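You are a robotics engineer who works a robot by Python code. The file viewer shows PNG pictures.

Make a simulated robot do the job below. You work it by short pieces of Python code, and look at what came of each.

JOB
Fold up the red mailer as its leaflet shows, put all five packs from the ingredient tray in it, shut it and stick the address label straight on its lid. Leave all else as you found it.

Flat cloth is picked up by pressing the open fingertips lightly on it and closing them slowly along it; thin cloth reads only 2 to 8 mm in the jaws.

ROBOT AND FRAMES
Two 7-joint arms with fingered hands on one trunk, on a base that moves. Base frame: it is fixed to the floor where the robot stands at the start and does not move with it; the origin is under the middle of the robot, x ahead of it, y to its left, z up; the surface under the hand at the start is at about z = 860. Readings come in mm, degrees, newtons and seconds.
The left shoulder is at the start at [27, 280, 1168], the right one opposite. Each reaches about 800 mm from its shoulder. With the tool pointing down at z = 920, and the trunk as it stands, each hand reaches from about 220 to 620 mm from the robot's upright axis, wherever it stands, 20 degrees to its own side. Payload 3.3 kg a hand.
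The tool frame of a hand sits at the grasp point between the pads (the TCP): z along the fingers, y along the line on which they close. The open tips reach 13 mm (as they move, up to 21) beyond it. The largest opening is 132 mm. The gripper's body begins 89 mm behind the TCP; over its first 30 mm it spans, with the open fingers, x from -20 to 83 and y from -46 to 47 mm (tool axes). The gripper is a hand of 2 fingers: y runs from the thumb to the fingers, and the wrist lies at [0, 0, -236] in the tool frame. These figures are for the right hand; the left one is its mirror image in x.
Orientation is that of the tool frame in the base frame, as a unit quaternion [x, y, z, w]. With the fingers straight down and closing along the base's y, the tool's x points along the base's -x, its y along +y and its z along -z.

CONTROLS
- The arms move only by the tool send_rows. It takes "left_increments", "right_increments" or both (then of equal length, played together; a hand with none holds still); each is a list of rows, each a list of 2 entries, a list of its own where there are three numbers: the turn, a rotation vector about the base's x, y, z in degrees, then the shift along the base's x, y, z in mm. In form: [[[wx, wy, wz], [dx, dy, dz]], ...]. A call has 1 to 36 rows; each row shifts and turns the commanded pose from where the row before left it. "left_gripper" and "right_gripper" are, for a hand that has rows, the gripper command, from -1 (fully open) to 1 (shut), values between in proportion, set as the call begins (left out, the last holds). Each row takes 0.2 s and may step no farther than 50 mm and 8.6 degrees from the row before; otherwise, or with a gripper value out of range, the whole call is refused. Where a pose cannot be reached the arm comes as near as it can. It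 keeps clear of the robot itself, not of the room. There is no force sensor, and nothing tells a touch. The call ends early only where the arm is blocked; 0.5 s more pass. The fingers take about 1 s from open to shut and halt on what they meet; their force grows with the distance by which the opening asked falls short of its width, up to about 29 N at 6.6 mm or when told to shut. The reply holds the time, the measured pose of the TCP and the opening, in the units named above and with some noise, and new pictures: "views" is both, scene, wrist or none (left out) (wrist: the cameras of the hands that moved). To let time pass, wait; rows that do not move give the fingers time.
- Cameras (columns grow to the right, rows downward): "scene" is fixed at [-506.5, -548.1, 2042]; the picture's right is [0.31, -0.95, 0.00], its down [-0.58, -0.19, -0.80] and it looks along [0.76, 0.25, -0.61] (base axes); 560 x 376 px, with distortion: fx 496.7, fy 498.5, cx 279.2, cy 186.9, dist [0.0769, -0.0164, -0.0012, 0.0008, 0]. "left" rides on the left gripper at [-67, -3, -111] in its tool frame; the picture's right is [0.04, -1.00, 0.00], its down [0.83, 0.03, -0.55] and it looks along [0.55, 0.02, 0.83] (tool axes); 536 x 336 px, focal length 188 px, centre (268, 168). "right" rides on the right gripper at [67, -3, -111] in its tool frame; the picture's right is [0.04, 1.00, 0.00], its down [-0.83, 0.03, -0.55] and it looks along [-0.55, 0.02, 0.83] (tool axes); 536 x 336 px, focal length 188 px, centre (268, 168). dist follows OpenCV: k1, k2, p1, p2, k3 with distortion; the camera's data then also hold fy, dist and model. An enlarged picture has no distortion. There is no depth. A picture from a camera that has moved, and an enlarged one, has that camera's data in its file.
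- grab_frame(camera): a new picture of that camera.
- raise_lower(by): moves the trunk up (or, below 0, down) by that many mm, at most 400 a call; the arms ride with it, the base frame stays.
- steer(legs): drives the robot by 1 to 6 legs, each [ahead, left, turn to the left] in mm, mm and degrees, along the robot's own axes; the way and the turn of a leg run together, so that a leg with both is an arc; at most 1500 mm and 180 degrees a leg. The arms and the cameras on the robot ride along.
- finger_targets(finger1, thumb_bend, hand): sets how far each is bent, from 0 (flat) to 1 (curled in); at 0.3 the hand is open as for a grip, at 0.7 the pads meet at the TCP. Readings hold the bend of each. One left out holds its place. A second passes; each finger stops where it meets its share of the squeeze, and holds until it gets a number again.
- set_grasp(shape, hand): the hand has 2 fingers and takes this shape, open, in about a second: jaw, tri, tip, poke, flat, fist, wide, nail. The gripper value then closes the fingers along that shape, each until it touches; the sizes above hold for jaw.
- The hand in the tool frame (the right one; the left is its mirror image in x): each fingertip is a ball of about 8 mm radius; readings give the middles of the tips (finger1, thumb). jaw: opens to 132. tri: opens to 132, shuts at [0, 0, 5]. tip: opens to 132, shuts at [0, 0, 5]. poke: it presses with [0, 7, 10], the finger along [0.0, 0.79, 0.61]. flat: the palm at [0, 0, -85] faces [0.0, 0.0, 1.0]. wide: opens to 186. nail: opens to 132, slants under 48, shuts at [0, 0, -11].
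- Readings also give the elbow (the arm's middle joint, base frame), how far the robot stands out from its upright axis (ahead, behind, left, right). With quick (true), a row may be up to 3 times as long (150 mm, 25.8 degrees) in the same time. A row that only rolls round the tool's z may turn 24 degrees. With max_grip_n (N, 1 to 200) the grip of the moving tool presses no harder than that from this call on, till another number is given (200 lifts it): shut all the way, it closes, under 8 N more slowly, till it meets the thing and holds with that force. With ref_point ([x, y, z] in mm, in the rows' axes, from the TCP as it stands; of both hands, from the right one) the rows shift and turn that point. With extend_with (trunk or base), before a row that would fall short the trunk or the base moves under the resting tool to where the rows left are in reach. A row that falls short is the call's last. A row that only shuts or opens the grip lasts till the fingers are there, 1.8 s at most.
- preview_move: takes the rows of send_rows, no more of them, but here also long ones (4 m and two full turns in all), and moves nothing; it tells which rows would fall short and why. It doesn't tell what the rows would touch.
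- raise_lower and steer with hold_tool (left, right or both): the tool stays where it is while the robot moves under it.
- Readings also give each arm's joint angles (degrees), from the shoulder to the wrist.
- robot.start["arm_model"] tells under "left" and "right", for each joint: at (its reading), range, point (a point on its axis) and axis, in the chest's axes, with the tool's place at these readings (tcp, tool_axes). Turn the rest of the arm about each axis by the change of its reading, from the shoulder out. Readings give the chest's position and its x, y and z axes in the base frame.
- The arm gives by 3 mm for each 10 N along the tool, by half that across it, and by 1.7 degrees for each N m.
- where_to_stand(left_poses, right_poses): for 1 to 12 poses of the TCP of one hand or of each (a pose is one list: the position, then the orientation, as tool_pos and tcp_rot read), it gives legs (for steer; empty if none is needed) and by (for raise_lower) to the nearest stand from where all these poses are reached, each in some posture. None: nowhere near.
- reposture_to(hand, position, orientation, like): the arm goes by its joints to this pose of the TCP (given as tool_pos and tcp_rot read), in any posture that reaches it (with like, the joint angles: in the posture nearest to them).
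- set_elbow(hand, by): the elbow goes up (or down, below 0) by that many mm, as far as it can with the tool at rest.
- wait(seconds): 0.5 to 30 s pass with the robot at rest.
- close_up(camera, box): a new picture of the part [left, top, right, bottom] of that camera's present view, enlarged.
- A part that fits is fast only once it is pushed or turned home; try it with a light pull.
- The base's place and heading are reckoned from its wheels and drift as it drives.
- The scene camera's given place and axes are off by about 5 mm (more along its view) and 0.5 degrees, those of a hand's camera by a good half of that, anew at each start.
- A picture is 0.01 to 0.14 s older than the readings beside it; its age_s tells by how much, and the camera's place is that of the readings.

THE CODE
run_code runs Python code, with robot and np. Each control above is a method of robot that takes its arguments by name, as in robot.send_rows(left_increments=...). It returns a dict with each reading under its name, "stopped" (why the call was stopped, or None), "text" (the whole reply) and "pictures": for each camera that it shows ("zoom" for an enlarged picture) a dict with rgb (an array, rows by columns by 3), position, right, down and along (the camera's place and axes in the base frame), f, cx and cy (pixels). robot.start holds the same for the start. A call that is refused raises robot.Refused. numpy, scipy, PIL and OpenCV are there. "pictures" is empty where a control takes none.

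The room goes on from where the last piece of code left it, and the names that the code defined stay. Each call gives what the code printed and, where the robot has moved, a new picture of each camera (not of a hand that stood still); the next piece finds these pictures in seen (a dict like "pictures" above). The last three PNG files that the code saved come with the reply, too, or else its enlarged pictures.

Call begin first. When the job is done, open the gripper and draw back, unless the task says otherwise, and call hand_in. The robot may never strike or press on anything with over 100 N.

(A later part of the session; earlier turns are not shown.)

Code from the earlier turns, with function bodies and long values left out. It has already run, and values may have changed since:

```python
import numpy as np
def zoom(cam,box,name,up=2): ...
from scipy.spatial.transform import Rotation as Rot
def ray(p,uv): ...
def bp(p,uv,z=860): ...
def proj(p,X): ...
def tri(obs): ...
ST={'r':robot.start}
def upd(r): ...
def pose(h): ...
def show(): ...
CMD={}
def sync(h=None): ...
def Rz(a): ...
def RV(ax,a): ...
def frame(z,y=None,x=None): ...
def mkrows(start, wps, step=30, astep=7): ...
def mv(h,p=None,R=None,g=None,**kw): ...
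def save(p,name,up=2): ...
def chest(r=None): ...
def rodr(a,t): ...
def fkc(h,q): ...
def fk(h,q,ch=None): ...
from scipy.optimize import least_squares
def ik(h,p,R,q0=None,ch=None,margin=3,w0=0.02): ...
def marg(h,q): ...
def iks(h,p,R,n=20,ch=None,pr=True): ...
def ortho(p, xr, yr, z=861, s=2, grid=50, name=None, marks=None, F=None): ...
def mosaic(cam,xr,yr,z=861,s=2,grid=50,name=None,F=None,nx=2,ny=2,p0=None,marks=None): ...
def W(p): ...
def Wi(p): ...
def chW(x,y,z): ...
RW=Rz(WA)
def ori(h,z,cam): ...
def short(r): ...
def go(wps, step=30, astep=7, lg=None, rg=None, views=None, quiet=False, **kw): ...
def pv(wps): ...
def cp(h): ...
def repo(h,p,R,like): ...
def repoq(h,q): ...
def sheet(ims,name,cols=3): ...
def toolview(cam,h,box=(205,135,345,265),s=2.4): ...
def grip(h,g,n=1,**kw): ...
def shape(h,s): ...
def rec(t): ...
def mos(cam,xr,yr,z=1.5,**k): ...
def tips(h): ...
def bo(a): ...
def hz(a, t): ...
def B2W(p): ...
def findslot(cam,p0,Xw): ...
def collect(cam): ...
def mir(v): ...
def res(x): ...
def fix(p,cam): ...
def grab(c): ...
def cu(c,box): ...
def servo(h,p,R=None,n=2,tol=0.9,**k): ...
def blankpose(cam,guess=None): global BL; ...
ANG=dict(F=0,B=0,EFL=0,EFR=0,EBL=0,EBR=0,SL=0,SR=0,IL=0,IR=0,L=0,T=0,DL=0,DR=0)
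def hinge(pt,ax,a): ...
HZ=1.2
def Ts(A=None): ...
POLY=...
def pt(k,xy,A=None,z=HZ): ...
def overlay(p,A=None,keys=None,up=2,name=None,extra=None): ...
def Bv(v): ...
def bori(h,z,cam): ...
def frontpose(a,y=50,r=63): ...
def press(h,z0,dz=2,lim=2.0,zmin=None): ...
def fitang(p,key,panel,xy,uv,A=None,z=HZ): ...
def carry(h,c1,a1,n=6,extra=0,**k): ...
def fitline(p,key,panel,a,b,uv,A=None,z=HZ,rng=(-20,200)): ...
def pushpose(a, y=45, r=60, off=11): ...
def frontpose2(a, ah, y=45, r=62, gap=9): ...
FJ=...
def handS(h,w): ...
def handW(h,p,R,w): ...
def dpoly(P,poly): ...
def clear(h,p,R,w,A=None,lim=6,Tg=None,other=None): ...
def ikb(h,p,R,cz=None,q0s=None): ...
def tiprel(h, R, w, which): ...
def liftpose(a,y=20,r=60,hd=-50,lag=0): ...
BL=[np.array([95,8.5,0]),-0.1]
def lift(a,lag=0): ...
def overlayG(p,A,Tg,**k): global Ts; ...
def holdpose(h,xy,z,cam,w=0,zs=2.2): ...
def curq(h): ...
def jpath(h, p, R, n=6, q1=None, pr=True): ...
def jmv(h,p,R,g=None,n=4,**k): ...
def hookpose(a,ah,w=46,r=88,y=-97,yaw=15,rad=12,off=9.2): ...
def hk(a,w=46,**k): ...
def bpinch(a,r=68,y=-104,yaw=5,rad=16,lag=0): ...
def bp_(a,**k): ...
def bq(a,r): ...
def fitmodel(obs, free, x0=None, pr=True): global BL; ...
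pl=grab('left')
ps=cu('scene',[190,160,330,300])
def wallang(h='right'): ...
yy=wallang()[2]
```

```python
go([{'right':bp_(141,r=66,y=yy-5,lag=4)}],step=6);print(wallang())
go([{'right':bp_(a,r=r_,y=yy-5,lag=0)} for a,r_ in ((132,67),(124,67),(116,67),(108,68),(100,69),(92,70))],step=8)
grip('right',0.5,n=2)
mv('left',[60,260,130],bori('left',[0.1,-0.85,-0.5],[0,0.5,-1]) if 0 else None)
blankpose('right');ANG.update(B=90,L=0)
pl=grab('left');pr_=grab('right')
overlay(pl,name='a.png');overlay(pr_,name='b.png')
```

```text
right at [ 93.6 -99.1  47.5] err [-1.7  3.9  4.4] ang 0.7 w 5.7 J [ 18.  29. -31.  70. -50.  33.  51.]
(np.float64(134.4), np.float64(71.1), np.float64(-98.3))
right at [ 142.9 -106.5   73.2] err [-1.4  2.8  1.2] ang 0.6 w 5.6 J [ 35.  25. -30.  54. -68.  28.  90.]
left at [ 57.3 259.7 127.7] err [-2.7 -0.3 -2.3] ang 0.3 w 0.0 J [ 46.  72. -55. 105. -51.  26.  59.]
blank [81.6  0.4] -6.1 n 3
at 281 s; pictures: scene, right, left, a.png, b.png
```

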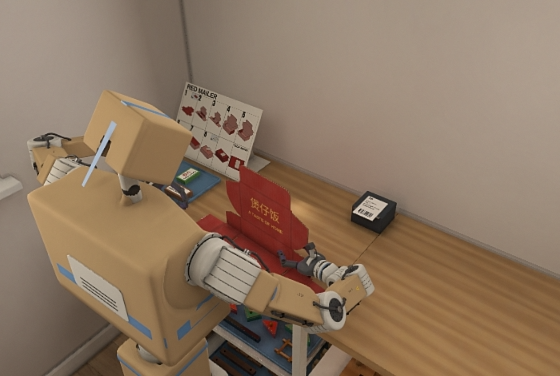

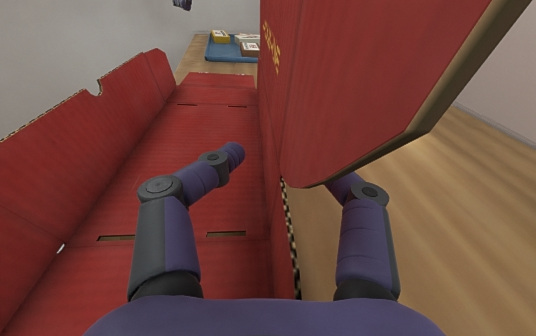

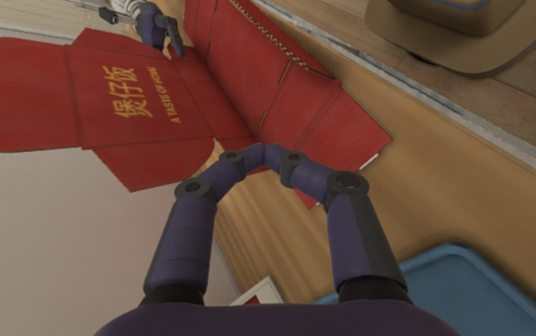

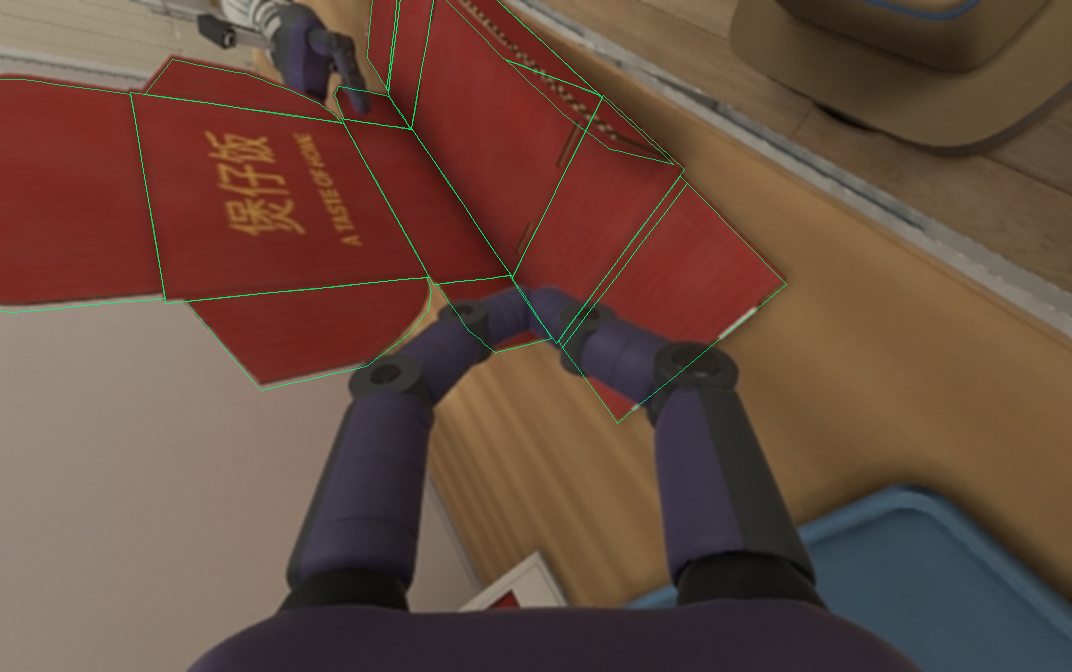

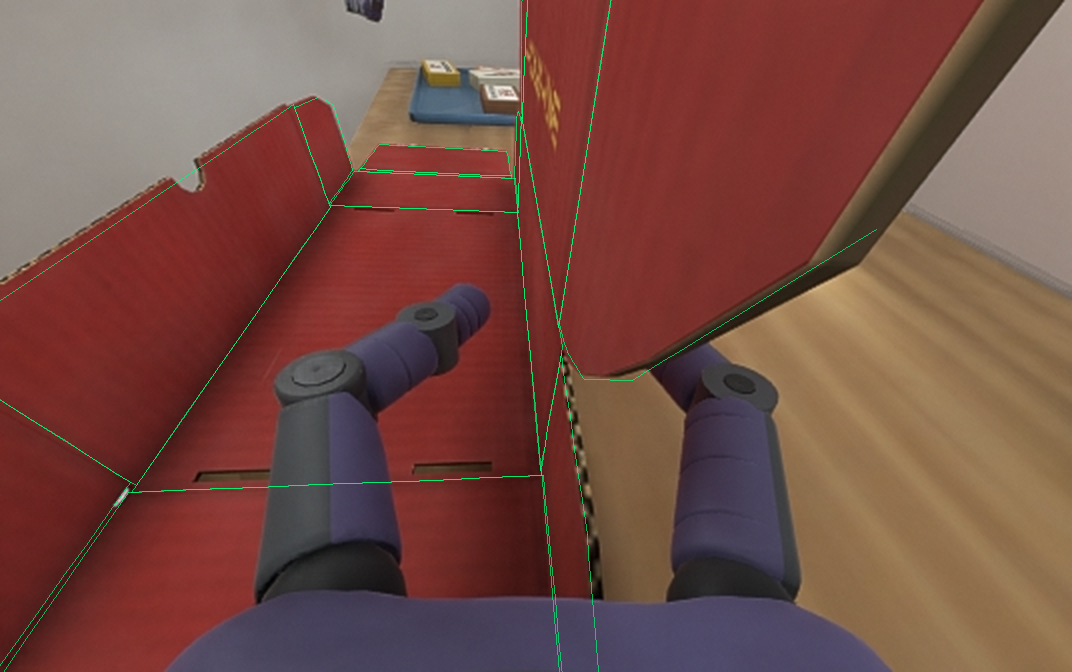

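```python
ANG.update(B=90,L=0,F=90)
mv('right',*bp_(90,r=66,y=-102));grip('right',1,n=3,max_grip_n=15)
go(carry('right',(99,-2),0),step=6,astep=3)
mv('right',cp('right')+[-3,0,0]);grip('right',0.3,n=2)
mv('right',cp('right')+[-5,-140,25],step=20)
blankpose('right',[96,-2,-1])
shape('left','wide')
WD={}
for g in(-1,-0.6,-0.3,0,0.3,0.6):
    grip('left',g,n=3);r=ST['r'];print(g,r['left_width'],r['left_fingertips'])
overlay(grab('right'),name='b.png')
```

```text
right at [ 150.1 -113.5   65.5] err [ 0.5  0.8 -2.6] ang 0.5 w 32.1 J [ 43.  24. -39.  41. -70.  36.  87.]
right at [ 177.7 -107.4   69.2] err [-1.1  1.5  1.1] ang 0.4 w 0.4 J [ 60.  16. -86.  21. -41.  73. 109.]
right at [ 176.6 -107.6   67.5] err [ 0.8  1.3 -0.6] ang 0.6 w 0.4 J [ 59.  17. -84.  22. -44.  71. 106.]
right at [ 171.5 -247.4   92.3] err [ 0.7  1.5 -0.8] ang 0.4 w 46.5 J [ 60.  27. -99.  14. -19.  95. 128.]
blank [96.7  3.4] -1.6 n 3
-1 185.4 [[0.3, 102.3, -13.6], [0.5, -100.9, -15.3]]
-0.6 143.4 [[-0.3, 82.2, 0.9], [-0.5, -82.6, -0.1]]
-0.3 116.9 [[0.4, 66.6, 5.8], [-0.2, -68.0, 5.4]]
0 92.2 [[-0.4, 54.2, 4.8], [-0.1, -55.3, 5.0]]
0.3 64.0 [[-0.1, 40.1, 4.8], [0.2, -40.4, 3.4]]
0.6 36.9 [[0.1, 26.3, 6.1], [-0.1, -27.4, 5.2]]
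at 299 s; pictures: scene, right, left, b.png
```

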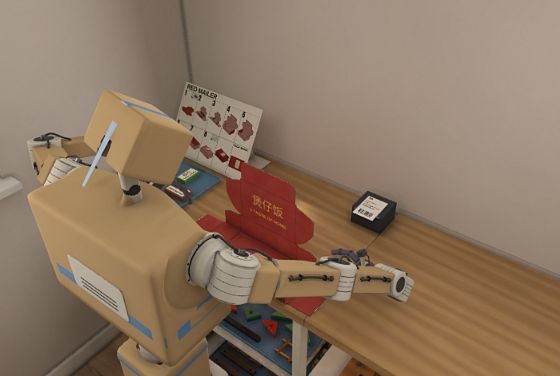

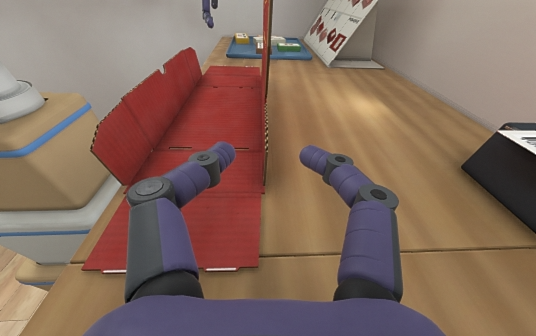

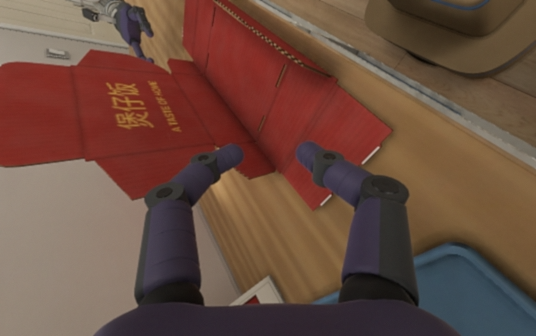

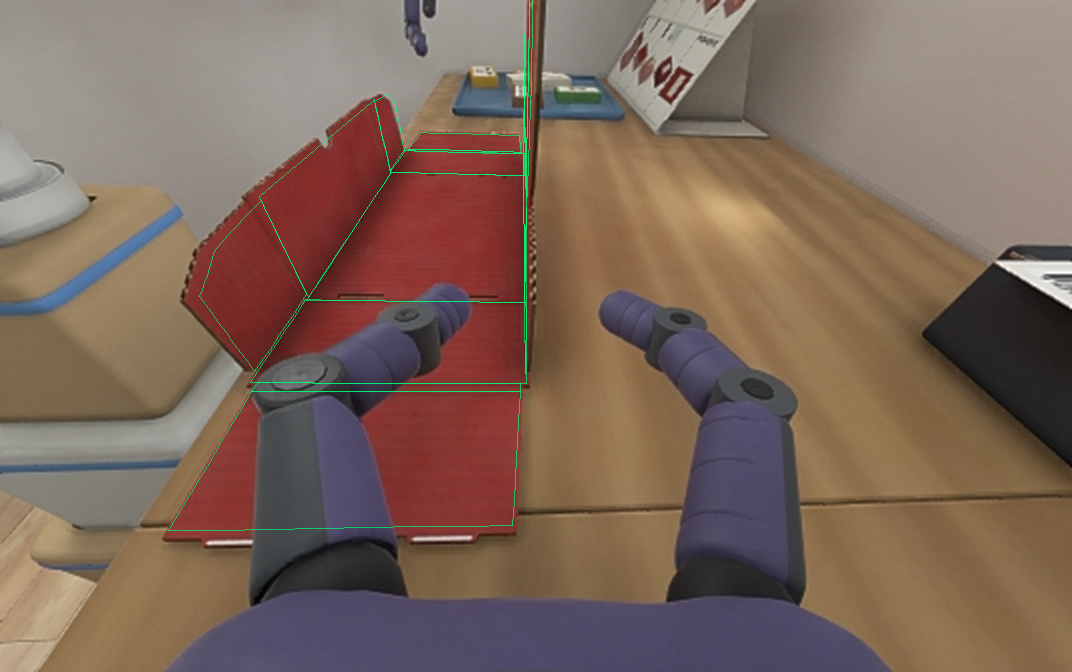

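```python
from scipy.ndimage import map_coordinates,gaussian_filter
FREE={'F':[1],'B':[],'L':[],'T':[0,1,2,3,4,5,6],'floor':[]}
for n in'LR': FREE.update({'EF'+n:[0,1,2,3],'EB'+n:[0,1,2,3],'S'+n:[0,2],'R'+n:[],'I'+n:[0,1,2],'D'+n:[1,2,3,4,5]})
def samples():
    out=[]
    for k,es in FREE.items():
        P=np.array(POLY[k],float);c=P.mean(0)
        for i in es:
            a,b=P[i],P[(i+1)%len(P)];L=np.linalg.norm(b-a);t=(b-a)/L;nn=np.array([t[1],-t[0]]);nn*=np.sign(nn@(a-c))
            for s_ in np.arange(3,L-2,5.):
                q=a+t*s_
                if k=='F' and abs(q[1])<14: continue
                if k[0]=='I' and i==1 and 26<abs(q[0])<59: continue
                out.append((k,q,t,nn))
    for sx in(1,-1):
        for sy in(1,-1):
            for s_ in(-12,-6,0,6,12):
                for e in(1,-1): out.append(('floor',np.array([sx*42.3+s_,sy*118.4+e*2.3]),np.array([1.,0]),np.array([0,-e*1.])))
            for e in(1,-1):
                for _ in range(3): out.append(('floor',np.array([sx*42.3+e*16.4,sy*118.4]),np.array([0,1.]),np.array([-e*1.,0])))
    return out
def redness(p):
    im=gaussian_filter(p['rgb'].astype(float),(0.5,0.5,0));return (im[...,0]-im[...,1])/(im.sum(2)+25)
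def autofit(pics,free,ks=(9,6,4,3),pr=True,prior=0.03):
    global BL
    SM=samples();keys=[s[0] for s in SM];Q=np.array([s[1] for s in SM]);TT=np.array([s[2] for s in SM]);NN=np.array([s[3] for s in SM])
    idx={k:np.array([i for i,kk in enumerate(keys) if kk==k]) for k in set(keys)}
    x=np.array([{'x':BL[0][0],'y':BL[0][1],'a':BL[1]}.get(k,ANG.get(k)) for k in free],float);x00=x.copy();B0=[BL[0].copy(),BL[1]]
    def geo(x):
        d=dict(zip(free,x));T=Ts({k:v for k,v in d.items() if k in ANG});G=np.eye(4);G[:3,:3]=(RW*Rz(d.get('a',B0[1]))).as_matrix();G[:3,3]=W([d.get('x',B0[0][0]),d.get('y',B0[0][1]),0])
        return {k:G@v for k,v in T.items()}
    def pts(T,q,side):
        P=np.zeros((len(q),3))
        for k,i in idx.items(): P[i]=np.c_[q[i],HZ+1.2*side[i]]@T[k][:3,:3].T+T[k][:3,3]
        return P
    RD=[redness(p) for p in pics]
    for kk in ks:
        T=geo(x);meas=[]
        for p,rd in zip(pics,RD):
            side=np.zeros(len(Q));gr=np.zeros(len(Q))
            for k,i in idx.items():
                cl=np.linalg.inv(T[k])@np.r_[p['position'],1];side[i]=np.sign(cl[2]-HZ);gr[i]=abs(cl[2]-HZ)/np.linalg.norm(np.c_[Q[i],np.zeros(len(i))]-cl[:3],axis=1)
            P=pts(T,Q,side);ok=((P-p['position'])@p['along']>25)&(gr>0.12)
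            for k in POLY:
                Ti=np.linalg.inv(T[k]);a=Ti[:3,:3]@p['position']+Ti[:3,3];b=P@Ti[:3,:3].T+Ti[:3,3]
                t=(HZ-a[2])/(b[:,2]-a[2]+1e-9);X=a+t[:,None]*(b-a);hit=(t>0)&(t<0.985)&(dpoly(X,POLY[k])<2)&(np.array(keys)!=k)
                ok&=~hit
            u=proj(p,P);ut=proj(p,pts(T,Q+TT,side))-u;un=proj(p,pts(T,Q+NN,side))-u
            n=np.c_[ut[:,1],-ut[:,0]];n/=np.linalg.norm(n,axis=1)[:,None]+1e-9;n*=np.sign((n*un).sum(1))[:,None]
            H,Wd=rd.shape;sc=p['f']/188;ok&=(u[:,0]>3)&(u[:,0]<Wd-4)&(u[:,1]>3)&(u[:,1]<H-4)
            ss=np.arange(-kk-2,kk+2.1,0.5)*max(1,sc**0.7)
            I=[];U=[]
            for i in np.where(ok)[0]:
                v=map_coordinates(rd,[u[i,1]+ss*n[i,1],u[i,0]+ss*n[i,0]],order=1,mode='nearest')
                g=v[:-4]-v[4:];g=np.where((v[:-4]>0.25)&(v[4:]<0.27),g,0)
                j=np.argmax(g*np.exp(-(ss[2:-2]/(2*ss[-1]))**2))
                if g[j]<0.07: continue
                seg=v[j:j+5];mid=(seg[0]+seg[-1])/2;m=np.argmax(seg<mid);s0=ss[j+m-1]+(ss[1]-ss[0])*(seg[m-1]-mid)/(seg[m-1]-seg[m]+1e-9)
                I.append(i);U.append(u[i]+s0*n[i])
            meas.append((p,np.array(I,int),np.array(U).reshape(-1,2),n,side,sc))
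        def f(x):
            T=geo(x);return np.r_[np.concatenate([((proj(p,pts(T,Q,sd)[I])-U)*n[I]).sum(1)/sc for p,I,U,n,sd,sc in meas if len(I)]),prior*(x-x00)]
        s=least_squares(f,x,loss='cauchy',f_scale=max(0.6,kk/4));x=s.x
    sd=np.sqrt(np.diag(np.linalg.inv(s.jac.T@s.jac)))
    d=dict(zip(free,x));BL=[np.array([d.get('x',B0[0][0]),d.get('y',B0[0][1]),0]),d.get('a',B0[1])];ANG.update({k:v for k,v in d.items() if k in ANG})
    if pr: print(' '.join('%s=%.1f(%.1f)'%(k,v,e) for k,v,e in zip(free,x,sd)),'n',[len(m[1]) for m in meas],'med %.2f'%np.median(abs(s.fun)))
shape('left','jaw')
jmv('right',[90,-200,150],ori('right',[0.05,0.3,-1],[0,-1,0]),g=-1)
jmv('left',[90,200,150],ori('left',[0.05,-0.3,-1],[0,1,0]))
pl=grab('left');pr_=grab('right')
ALLA=['x','y','a','F','B','L','EFL','EFR','EBL','EBR','DL','DR']
autofit([pl,pr_],ALLA)
overlay(pl,name='a.png');overlay(pr_,name='b.png')
```

```text
jpath right [ 110.   38. -116.  108.  -55.   14.  -19.] e 0.0
right at [  89.9 -199.   150.9] err [-0.1  1.   0.9] ang 0.4 w 130.2 J [ 116.   36. -124.  110.  -48.   16.  -16.]
jpath left [ 91.  41. -86. 104. -78.   6. -26.] e 0.0
left at [ 88.7 200.9 150.3] err [-1.3  0.9  0.3] ang 0.2 w 131.1 J [ 98.  42. -95. 108. -72.   9. -23.]
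x=117.9(0.6) y=-6.8(1.5) a=-1.0(0.2) F=72.8(1.2) B=96.7(1.3) L=-3.9(2.5) EFL=-1.5(1.7) EFR=8.4(2.1) EBL=7.6(1.1) EBR=0.0(33.3) DL=18.4(2.8) DR=-2.0(3.5) n [83, 27] med 1.11
at 312 s; pictures: scene, right, left, a.png, b.png
```

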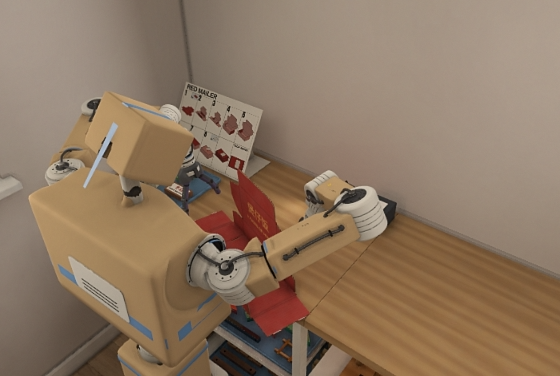

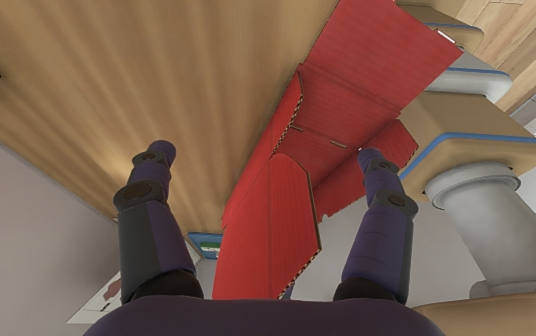

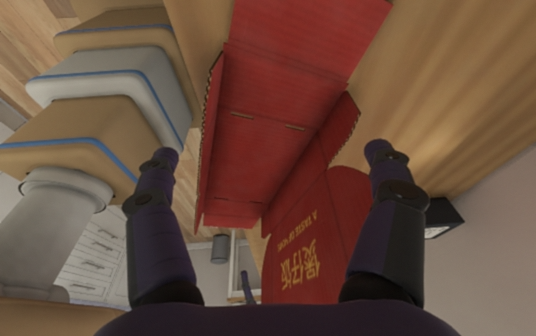

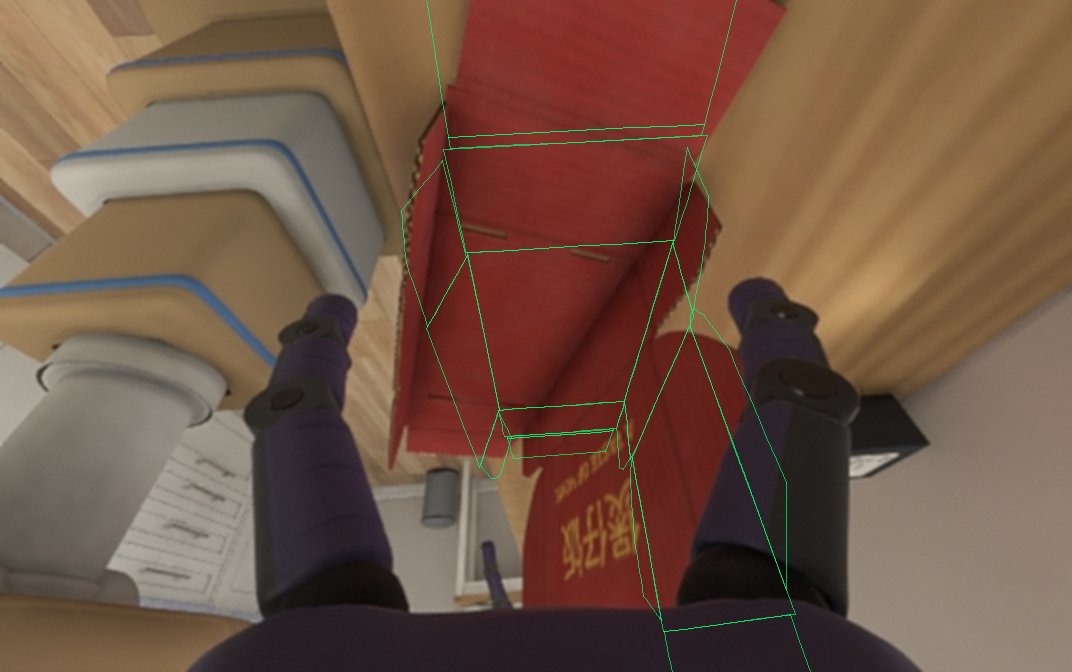

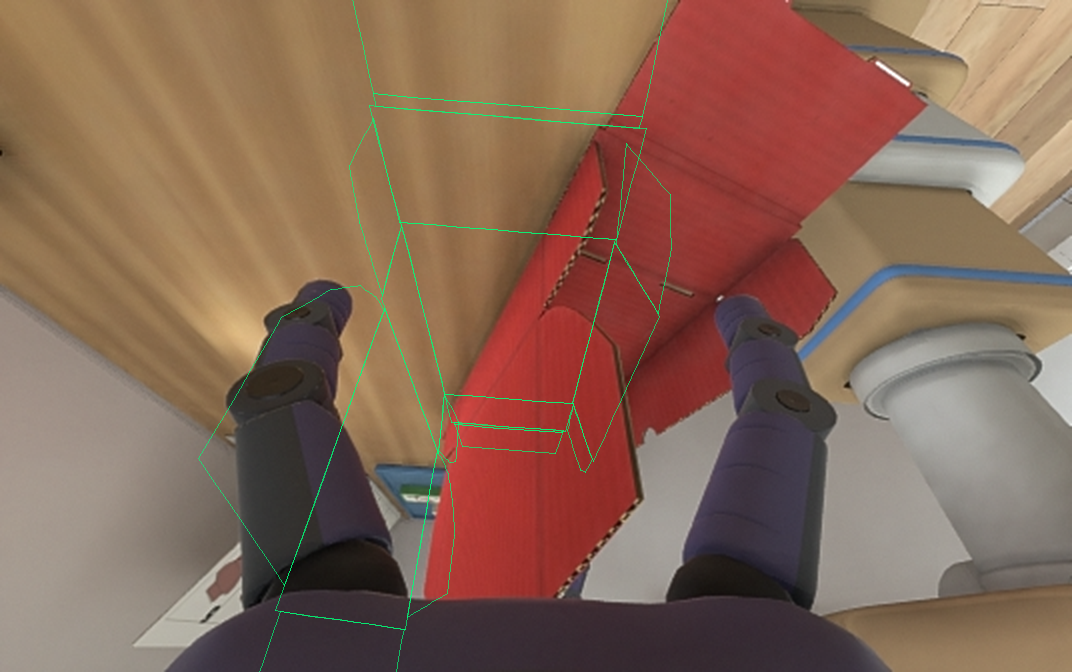

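```python
ANG.update(F=88,B=89,L=0,EFL=0,EFR=0,EBL=0,EBR=0,DL=0,DR=0)
a=Wi(bp(pl,(242,115),862));b=Wi(bp(pl,(295,127.5),862));c=Wi(bp(pr_,(339,145),862));print(a,b,c)
th=np.degrees(np.arctan2(*(a-c)[1::-1]))-90;BL=[(a+c)/2*[1,1,0]+Rz(th).apply([42.3,0,0]),th];print(BL)
autofit([pl,pr_],ALLA)
overlay(pl,name='a.png');overlay(pr_,name='b.png')
```

```text
[ 56.5 137.9   2. ] [135.8 107.9   2. ] [-26.3 -83.4   2. ]
[array([54.7, 12.4,  0. ]), np.float64(-20.50709416058953)]
x=55.7(0.2) y=11.0(0.2) a=-20.3(0.0) F=83.9(0.3) B=92.9(0.4) L=1.1(0.6) EFL=-0.1(0.4) EFR=-1.1(0.7) EBL=-2.1(0.5) EBR=0.1(0.4) DL=-2.3(0.7) DR=1.3(0.6) n [229, 263] med 0.41
at 312 s; pictures: a.png, b.png
```

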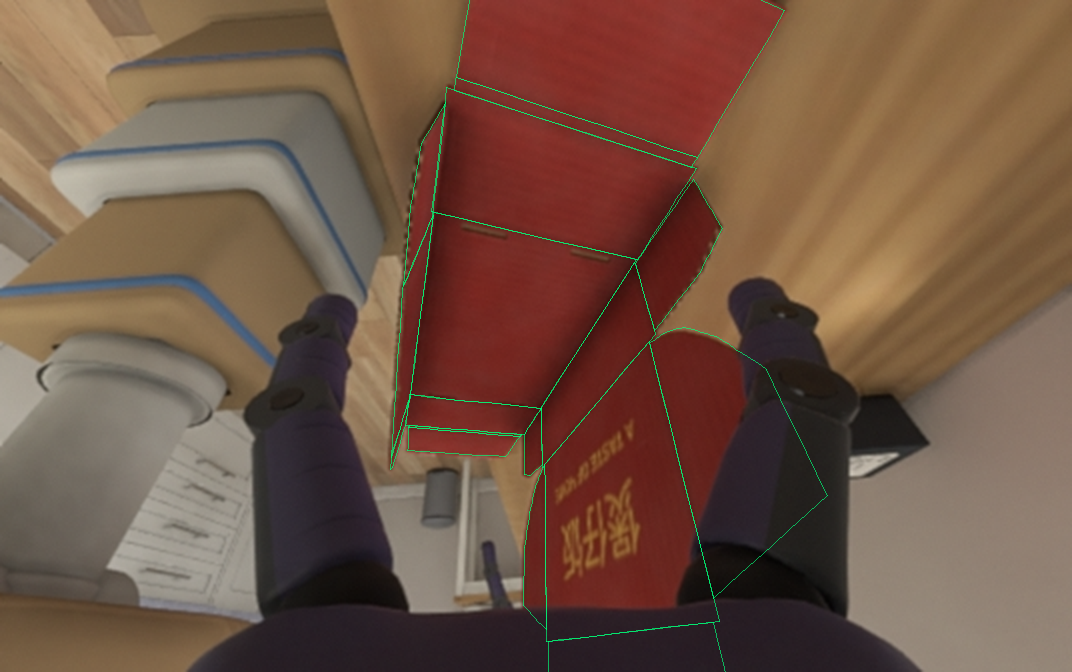

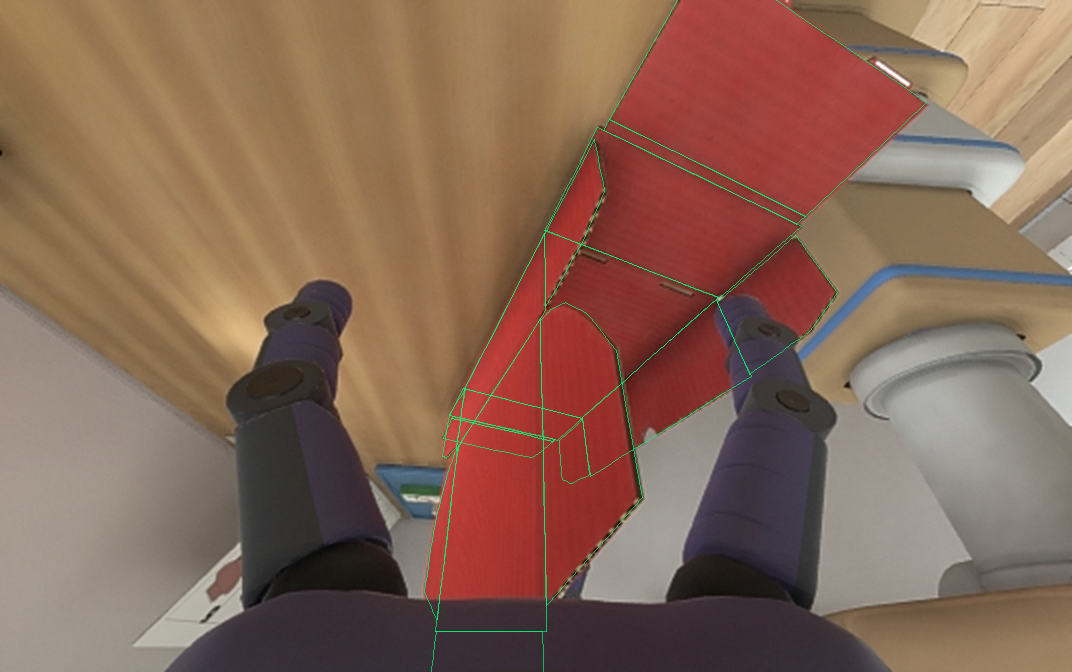

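```python
FJ[186]=[(69,-57),(91,-30),(101,-14),(-69,-57),(-91,-30),(-101,-14)]
SHP={'left':'jaw','right':'jaw'}
def shape(h,s): SHP[h]=s;return upd(robot.set_grasp(shape=s,hand=h))
def gw(h,g): return (1-g)/2*(186 if SHP[h]=='wide' else 132)
def check(wps,lg=None,rg=None,ok=(),lim=3,A=None):
    if isinstance(wps,dict): wps=[wps]
    cur={h:(cp(h),CMD[h][1]) for h in('left','right')};bad={}
    wd={h:[ST['r'][h+'_width']]+([gw(h,g)] if g is not None else []) for h,g in(('left',lg),('right',rg))}
    for k,w in enumerate(wps):
        tg={h:(cur[h][0] if w.get(h,(None,None))[0] is None else np.array(w[h][0],float),cur[h][1] if w.get(h,(None,None))[1] is None else w[h][1]) for h in cur}
        n=int(max(max(np.linalg.norm(tg[h][0]-cur[h][0])/10,np.degrees((tg[h][1]*cur[h][1].inv()).magnitude())/4) for h in cur))+1
        for s_ in np.arange(1,n+1)/n:
            ps={h:(cur[h][0]*(1-s_)+tg[h][0]*s_,Rot.from_rotvec((tg[h][1]*cur[h][1].inv()).as_rotvec()*s_)*cur[h][1]) for h in cur}
            for h in cur:
                if h not in w: continue
                o='left' if h=='right' else 'right'
                for wi in (wd[h] if k==0 and s_<=1 else wd[h][-1:]):
                    for key,d in clear(h,*ps[h],wi,w.get('A',A),lim=lim,other=(o,*ps[o],wd[o][-1])).items():
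                        if any(key.startswith(a) for a in ok): continue
                        kk=h[0]+' '+key
                        if d<bad.get(kk,(99,))[0]: bad[kk]=(d,k)
        cur=tg
    return bad
_go=go
def go(wps,ok=(),lim=3,A=None,**k):
    if isinstance(wps,dict): wps=[wps]
    if ok!='all':
        bad=check(wps,k.get('lg'),k.get('rg'),ok,lim,A)
        if bad: raise RuntimeError('clearance: %s'%bad)
    return _go([{a:b for a,b in w.items() if a!='A'} for w in wps],**k)
mv('right',[90,-330,170],None,ok=())
p,R=bp_(ANG['B'],r=66,y=-102);p1,_=bp_(ANG['B'],r=80,y=-250)
w=jpath('right',p1,R,n=5);print(p1,check(w,rg=0.3));pv(w+[{'right':(p,R)}])
```

```text
right at [  91.  -331.2  169.9] err [ 1.  -1.2 -0.1] ang 0.4 w 130.2 J [ 120.   55. -124.  103.  -62.   24.  -41.]
jpath right [  52.   69. -117.   94.   34.   41.  146.] e 0.0
[  38.3 -254.4   81.9] {}
PV: every row is in reach
at 314 s; pictures: scene, right
```

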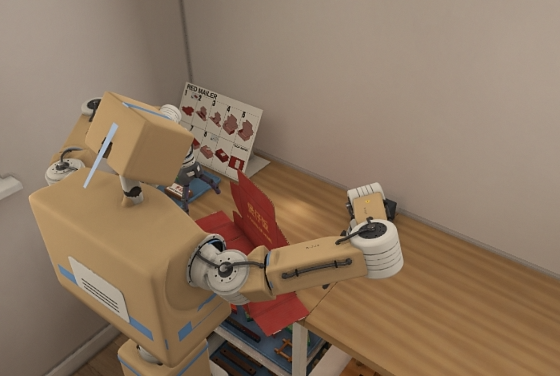

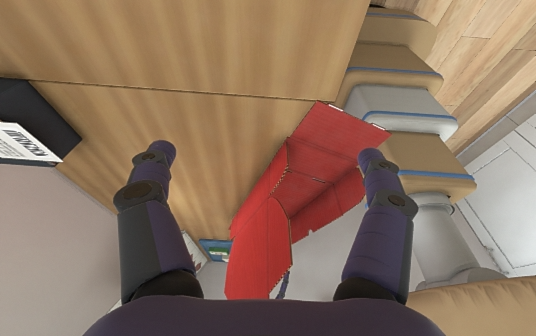

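```python
grip('right',0.3,n=2)
go(w);autofit([grab('left'),grab('right')],['x','y','a','F','B','L'])
p,R=bp_(ANG['B'],r=66,y=-102);go({'right':(p,R)},step=15)
grip('right',1,n=3,max_grip_n=15);print(ST['r']['right_width'])
mv('left',[70,260,170])
go(carry('right',(101,-4),1,n=8),step=7,astep=3,ok='all')
mv('right',cp('right')+[-3,0,0],ok='all');grip('right',0.3,n=2)
BL=[np.array([98,-2,0.]),-1];ANG.update(B=90,F=87,L=0)
pl=grab('left');autofit([pl,grab('right')],['x','y','a','F','B','L'],ks=(14,9,6,4,3))
overlay(pl,name='a.png')
```

```text
right at [  35.3 -252.7   83.2] err [-3.   1.7  1.3] ang 0.4 w 46.0 J [ 40.  72. -98.  98.  23.  40. 139.]
x=56.2(0.2) y=12.3(0.3) a=-20.4(0.0) F=85.0(0.3) B=93.5(0.4) L=-0.9(0.9) n [230, 195] med 0.48
right at [  87.  -112.3   67.6] err [-2.8  2.  -0.3] ang 0.2 w 46.0 J [ 43.  51. -97.  96.  18.  21. 136.]
1.5
left at [ 68.1 261.7 169.4] err [-1.9  1.7 -0.6] ang 0.2 w 131.1 J [ 105.   54. -100.  113.  -72.   14.  -28.]
right at [ 177.4 -107.8   67.2] err [-1.1  1.7 -0.7] ang 0.5 w 1.5 J [ 57.  25. -98.  40.   3.  67. 143.]
right at [ 173.5 -107.2   67.9] err [-2.   2.4 -0. ] ang 0.8 w 1.5 J [ 57.  26. -98.  42.   3.  66. 143.]
x=100.0(0.3) y=1.5(0.2) a=-3.5(0.1) F=83.8(0.5) B=91.6(0.4) L=-1.2(0.8) n [288, 139] med 0.49
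at 335 s; pictures: scene, right, left, a.png
```

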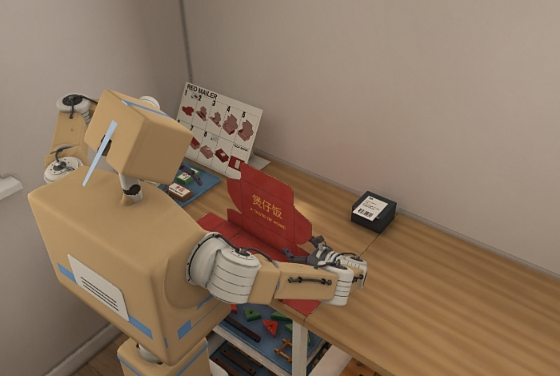

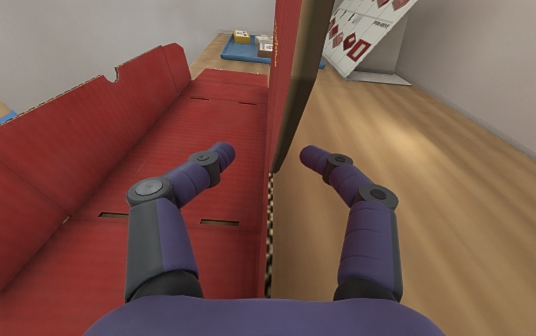

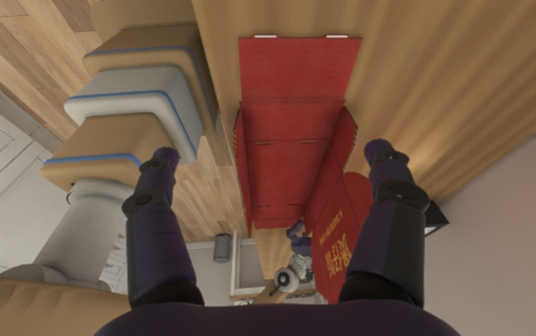

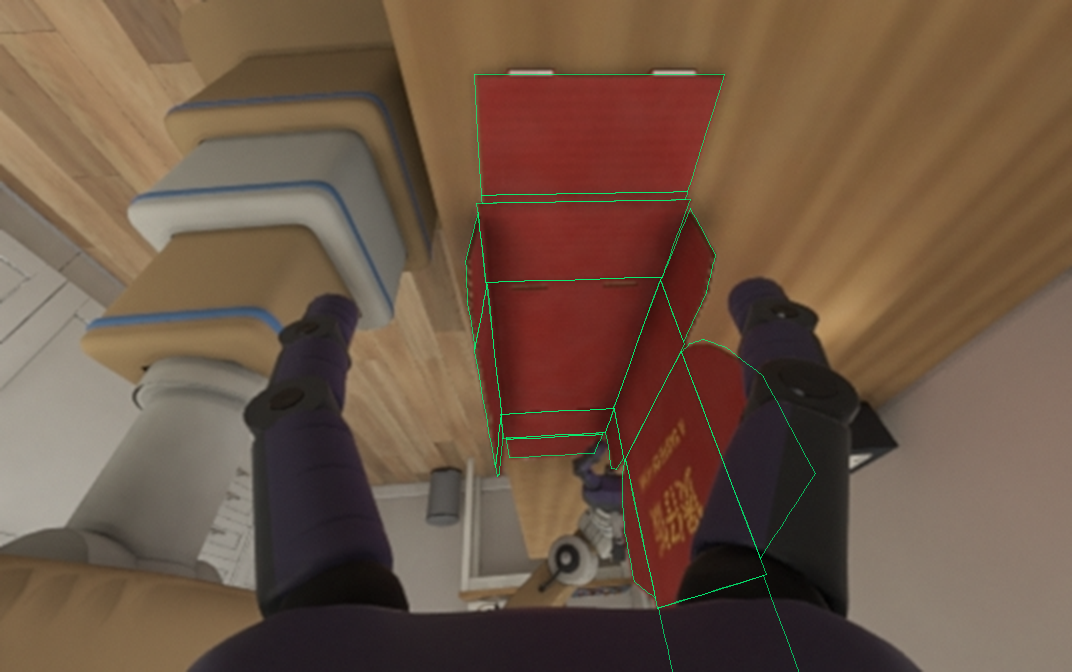

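```python
go({'right':bp_(91,r=90,y=-250)},step=20)
for i in range(3):
    autofit([grab('left'),grab('right')],['x','y','a','F','B','L'])
    if i<2: upd(robot.wait(seconds=30))
p=cu('right',[130,20,330,200]);overlay(p,name='a.png')
```

```text
right at [ 160.  -254.3   92.7] err [-2.5  3.3  0.7] ang 0.4 w 46.7 J [ 58.  43. -95.  44.  -2.  78. 142.]
x=101.0(0.2) y=3.1(0.2) a=-3.3(0.0) F=84.3(0.3) B=93.1(0.4) L=-3.9(0.8) n [270, 200] med 0.46
x=101.0(0.2) y=3.5(0.2) a=-3.3(0.0) F=84.3(0.3) B=93.3(0.4) L=-4.1(0.8) n [268, 199] med 0.46
x=101.0(0.2) y=3.5(0.2) a=-3.3(0.0) F=84.2(0.3) B=93.2(0.4) L=-4.0(0.8) n [268, 201] med 0.46
at 397 s; pictures: scene, right, a.png
```

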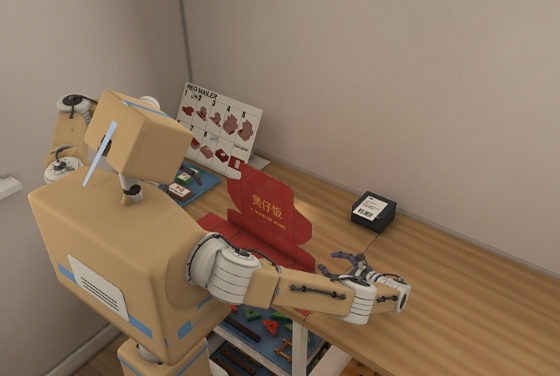

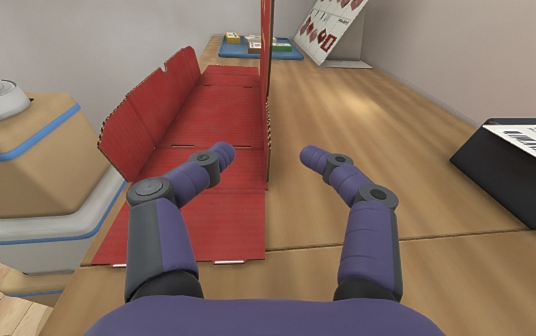

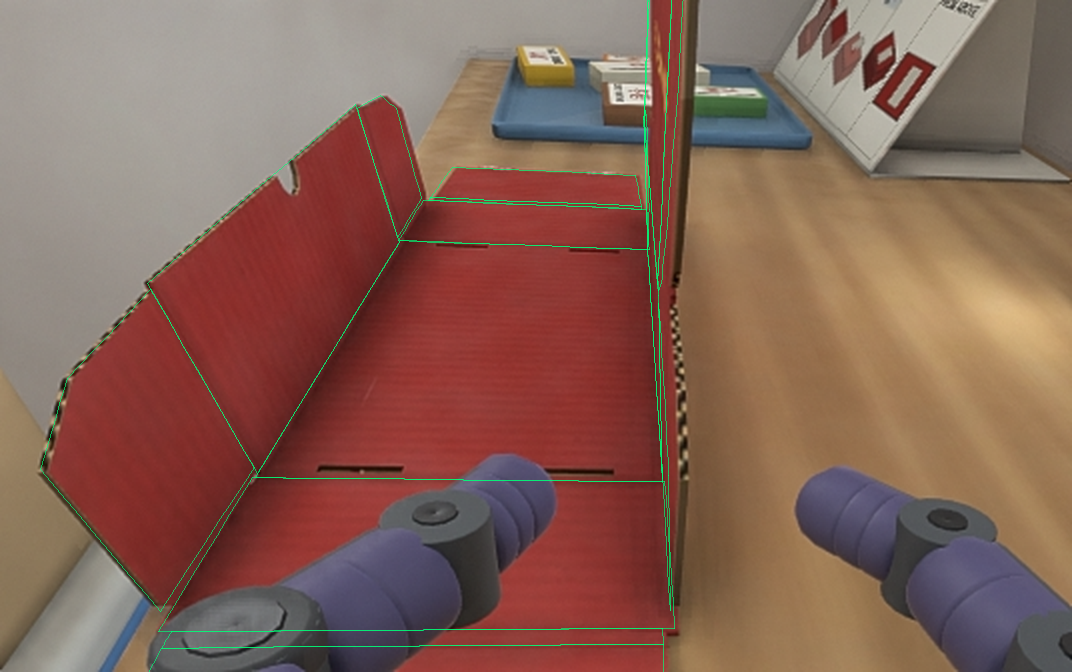

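```python
ANG.update(B=92,L=-2)
pH,RHr,n=holdpose('right',(15,-20),[0.12,0.5,-0.85],[-1,0,0]);print(pH,n)
w=jpath('right',pH+[-30,-120,150],RHr,n=5)+[{'right':(pH+[0,-20,100],RHr)},{'right':(pH+[0,0,12],RHr)}]
print(check(w,rg=1));pv(w)
def fp(a,**k): return frontpose(a,y=45,**k)
wl=jpath('left',fp(85,r=130)[0]+[0,30,0],fp(85)[1],n=5)+[{'left':fp(85,r=100)},{'left':fp(85)}]
print(check(wl,lg=0.6));pv(wl)
for a in(120,140): print(clear('right',pH,RHr,0,dict(F=a),other=('left',*frontpose2(a,108),9)))
```

```text
[114.1 -19.8  18.5] ttip
jpath right [  98.   45. -100.  116.  -53.    4.   78.] e 0.0
{}
PV: every row is in reach
jpath left [ 78.  53. -98. 121. -33.   6. 147.] e 0.0
{}
PV: every row is in reach
{'floor:t3': 3.4, 'floor:ttip': -0.2, 'table:t3': 5.8, 'table:ttip': 2.2}
{'floor:t3': 3.4, 'floor:ttip': -0.2, 'table:t3': 5.8, 'table:ttip': 2.2}
at 397 s; pictures: scene
```

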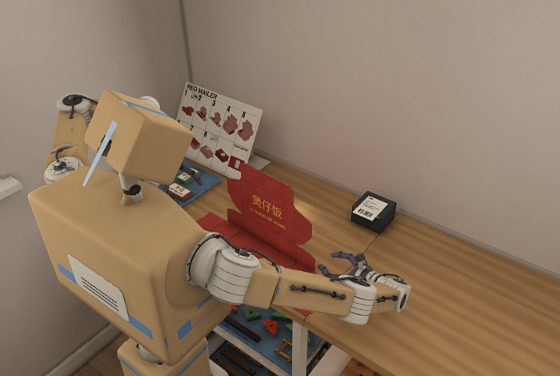

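```python
go(w,rg=1);mv('right',pH+[0,0,-8],step=6,ok=('floor','table'))
go(wl,lg=0.6);grip('left',0.86,n=2)
path=[{'left':frontpose2(a,min(a,105)),'A':dict(F=a)} for a in list(np.arange(92.5,131,7.5))+[135,139]]
go(path,step=12,astep=8,ok=('F:',))
ANG['F']=137;autofit([grab('left'),grab('right')],['x','y','a','F'])
go([{'left':frontpose2(a,min(a,105))} for a in (130,120,110)]+[{'left':frontpose(a,y=45)} for a in (102,96,90)],step=12,astep=8,ok=('F:',))
grip('left',0.55,n=2);ANG['F']=90
go([{'left':fp(90,r=110)},{'left':(fp(90,r=150)[0]+[0,60,0],None)}])
pl=grab('left');autofit([pl,grab('right')],['x','y','a','F','B']);overlay(pl,name='a.png')
```

```text
right at [113.4 -19.1  31.5] err [-0.7  0.8  1. ] ang 0.2 w 0.0 J [  89.   14. -123.   91.  -25.   -4.   80.]
right at [112.2 -18.5  16.8] err [-1.8  1.3  6.3] ang 0.4 w 0.0 J [  86.   13. -123.   88.  -24.   -4.   79.]
left at [17.8 59.1 67.4] err [-0.4  1.9  0.2] ang 0.5 w 26.3 J [ 61.  45. -89. 111. -34.   2. 137.]
left at [74.7 53.7 50.8] err [-2.9 -0.1  2.1] ang 0.6 w 9.5 J [ 69.  28. -91.  73. -48.  31. 140.]
x=102.1(0.2) y=1.4(0.3) a=-3.3(0.1) F=132.8(0.3) n [87, 111] med 0.66
left at [25.8 55.9 68.1] err [0.6 1.1 0.7] ang 0.2 w 8.1 J [ 63.  42. -88. 106. -38.   7. 141.]
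left at [ 23.5 117.4 154.4] err [-1.6  2.6 -0. ] ang 0.2 w 28.2 J [ 73.  56. -83. 117. -46.  16. 148.]
x=101.9(0.3) y=2.0(0.2) a=-3.5(0.1) F=90.0(33.3) B=91.3(0.3) n [107, 129] med 0.55
at 420 s; pictures: scene, right, left, a.png
```

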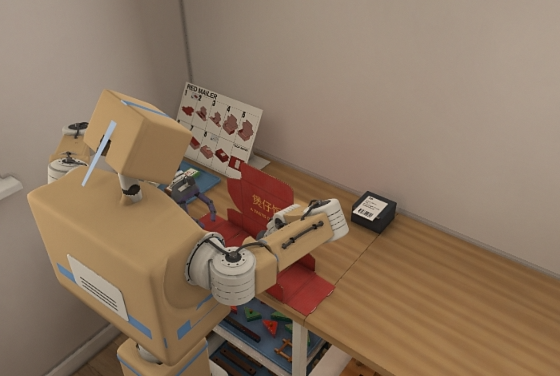

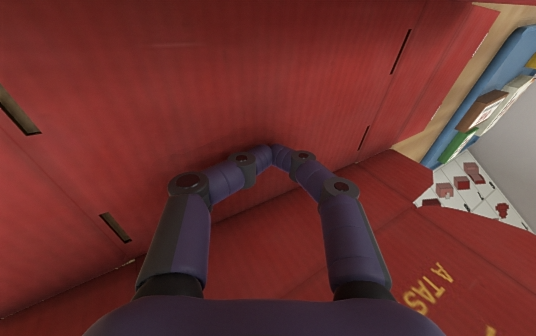

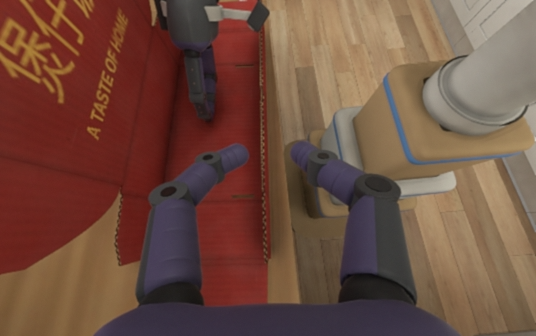

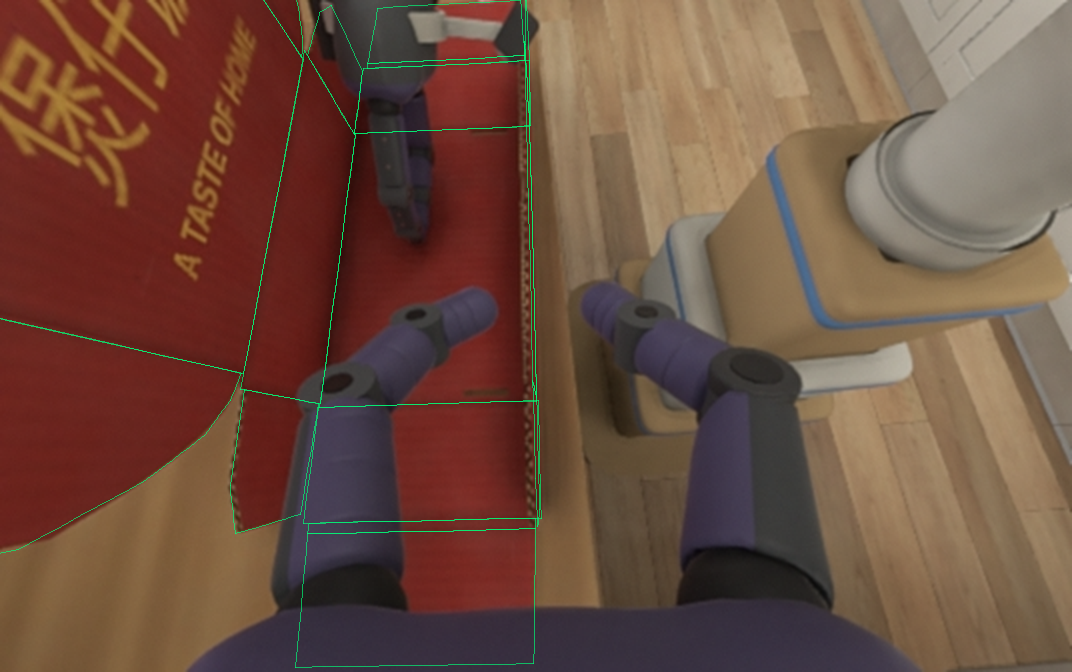

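```python
ANG['F']=92
def earpose(h,y,x=0,z=32,tilt=25,tz=5):
    s=1 if h=='left' else -1;d=hz(-90*s,tilt)
    return B2W(np.array([x,s*y,z])-tz*d),bori(h,d,[0,0,1])
p,R=earpose('left',250,z=70)
w=jpath('left',p,R,n=4);print(check(w));go(w)
shape('left','wide')
go([{'left':earpose('left',225,tz=-14)}]);
servo('left',*earpose('left',172,tz=-14),n=1)
print(Rz(-BL[1]).apply(tips('left')-BL[0]))
pl=grab('left');autofit([pl,grab('right')],['x','y','a','F','B']);overlay(pl,name='a.png')
```

```text
jpath left [  72.   45. -111.   54.  -24.   71.  123.] e 0.0
{}
left at [117.9 256.6  70.7] err [ 0.5  0.6 -1.4] ang 0.2 w 28.2 J [  70.   42. -105.   48.  -42.   71.  108.]
left at [117.  213.   25.1] err [ 2.2 -0.9 -1. ] ang 0.2 w 184.7 J [  63.   37. -101.   45.  -37.   66.  110.]
Traceback (most recent call last):
  File "code72", line 9, in <module>
    servo('left',*earpose('left',172,tz=-14),n=1)
    ~~~~~^^^^^^^^^^^^^^^^^^^^^^^^^^^^^^^^^^^^^^^^
  File "code28", line 2, in servo
    p=np.array(p,float);mv(h,p,R,quiet=True,**k)
                        ~~^^^^^^^^^^^^^^^^^^^^^^
  File "code5", line 56, in mv
    return go({h:(p,R)},**({'lg':g} if h=='left' else {'rg':g}),**kw)
  File "code67", line 29, in go
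    if bad: raise RuntimeError('clearance: %s'%bad)
            ^^^^^^^^^^^^^^^^^^^^^^^^^^^^^^^^^^^^^^^
RuntimeError: clearance: {'l EBL:f3': (-1.0, 0), 'l EFL:t2': (-7.6, 0), 'l EFL:t3': (2.0, 0), 'l EBL:f2': (-7.0, 0)}
at 424 s; pictures: scene, left
```

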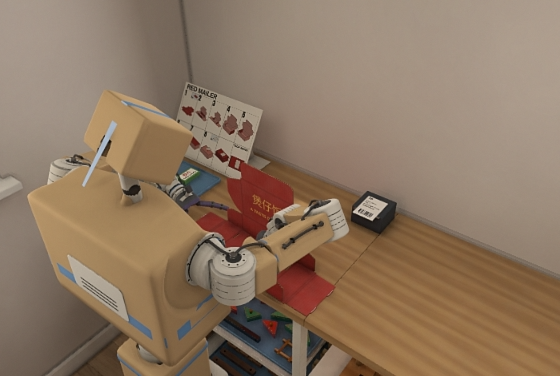

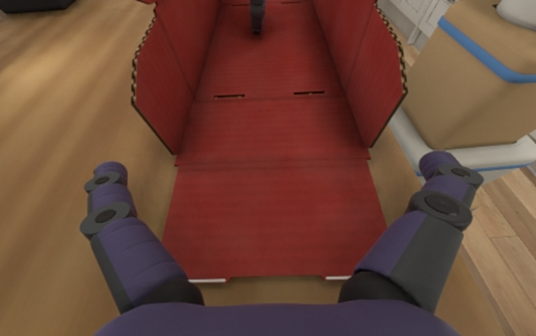

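```python
pl=grab('left');c,R=pose('left')
def intool(p,uv,x):
    o,d=ray(p,uv);o=R.inv().apply(o-c);d=R.inv().apply(d);return o+d*(x-o[0])/d[0]
for uv in((103,180),(105,217),(459,173),(441,207)): print(intool(pl,uv,-10))
print(ST['r']['left_fingertips'])
autofit([pl,grab('right')],['x','y','a','F','B']);overlay(pl,name='a.png')
```

```text
[-10.   87.8 -31.3]
[-10.   67.4 -57.7]
[-10.  -93.9 -36.4]
[-10.  -69.  -58.1]
[[0.2, 101.5, -11.5], [0.7, -101.3, -14.8]]
x=101.6(0.5) y=-0.4(0.2) a=-3.5(0.1) F=92.0(0.3) B=92.5(0.3) n [99, 115] med 0.73
at 424 s; pictures: a.png
```

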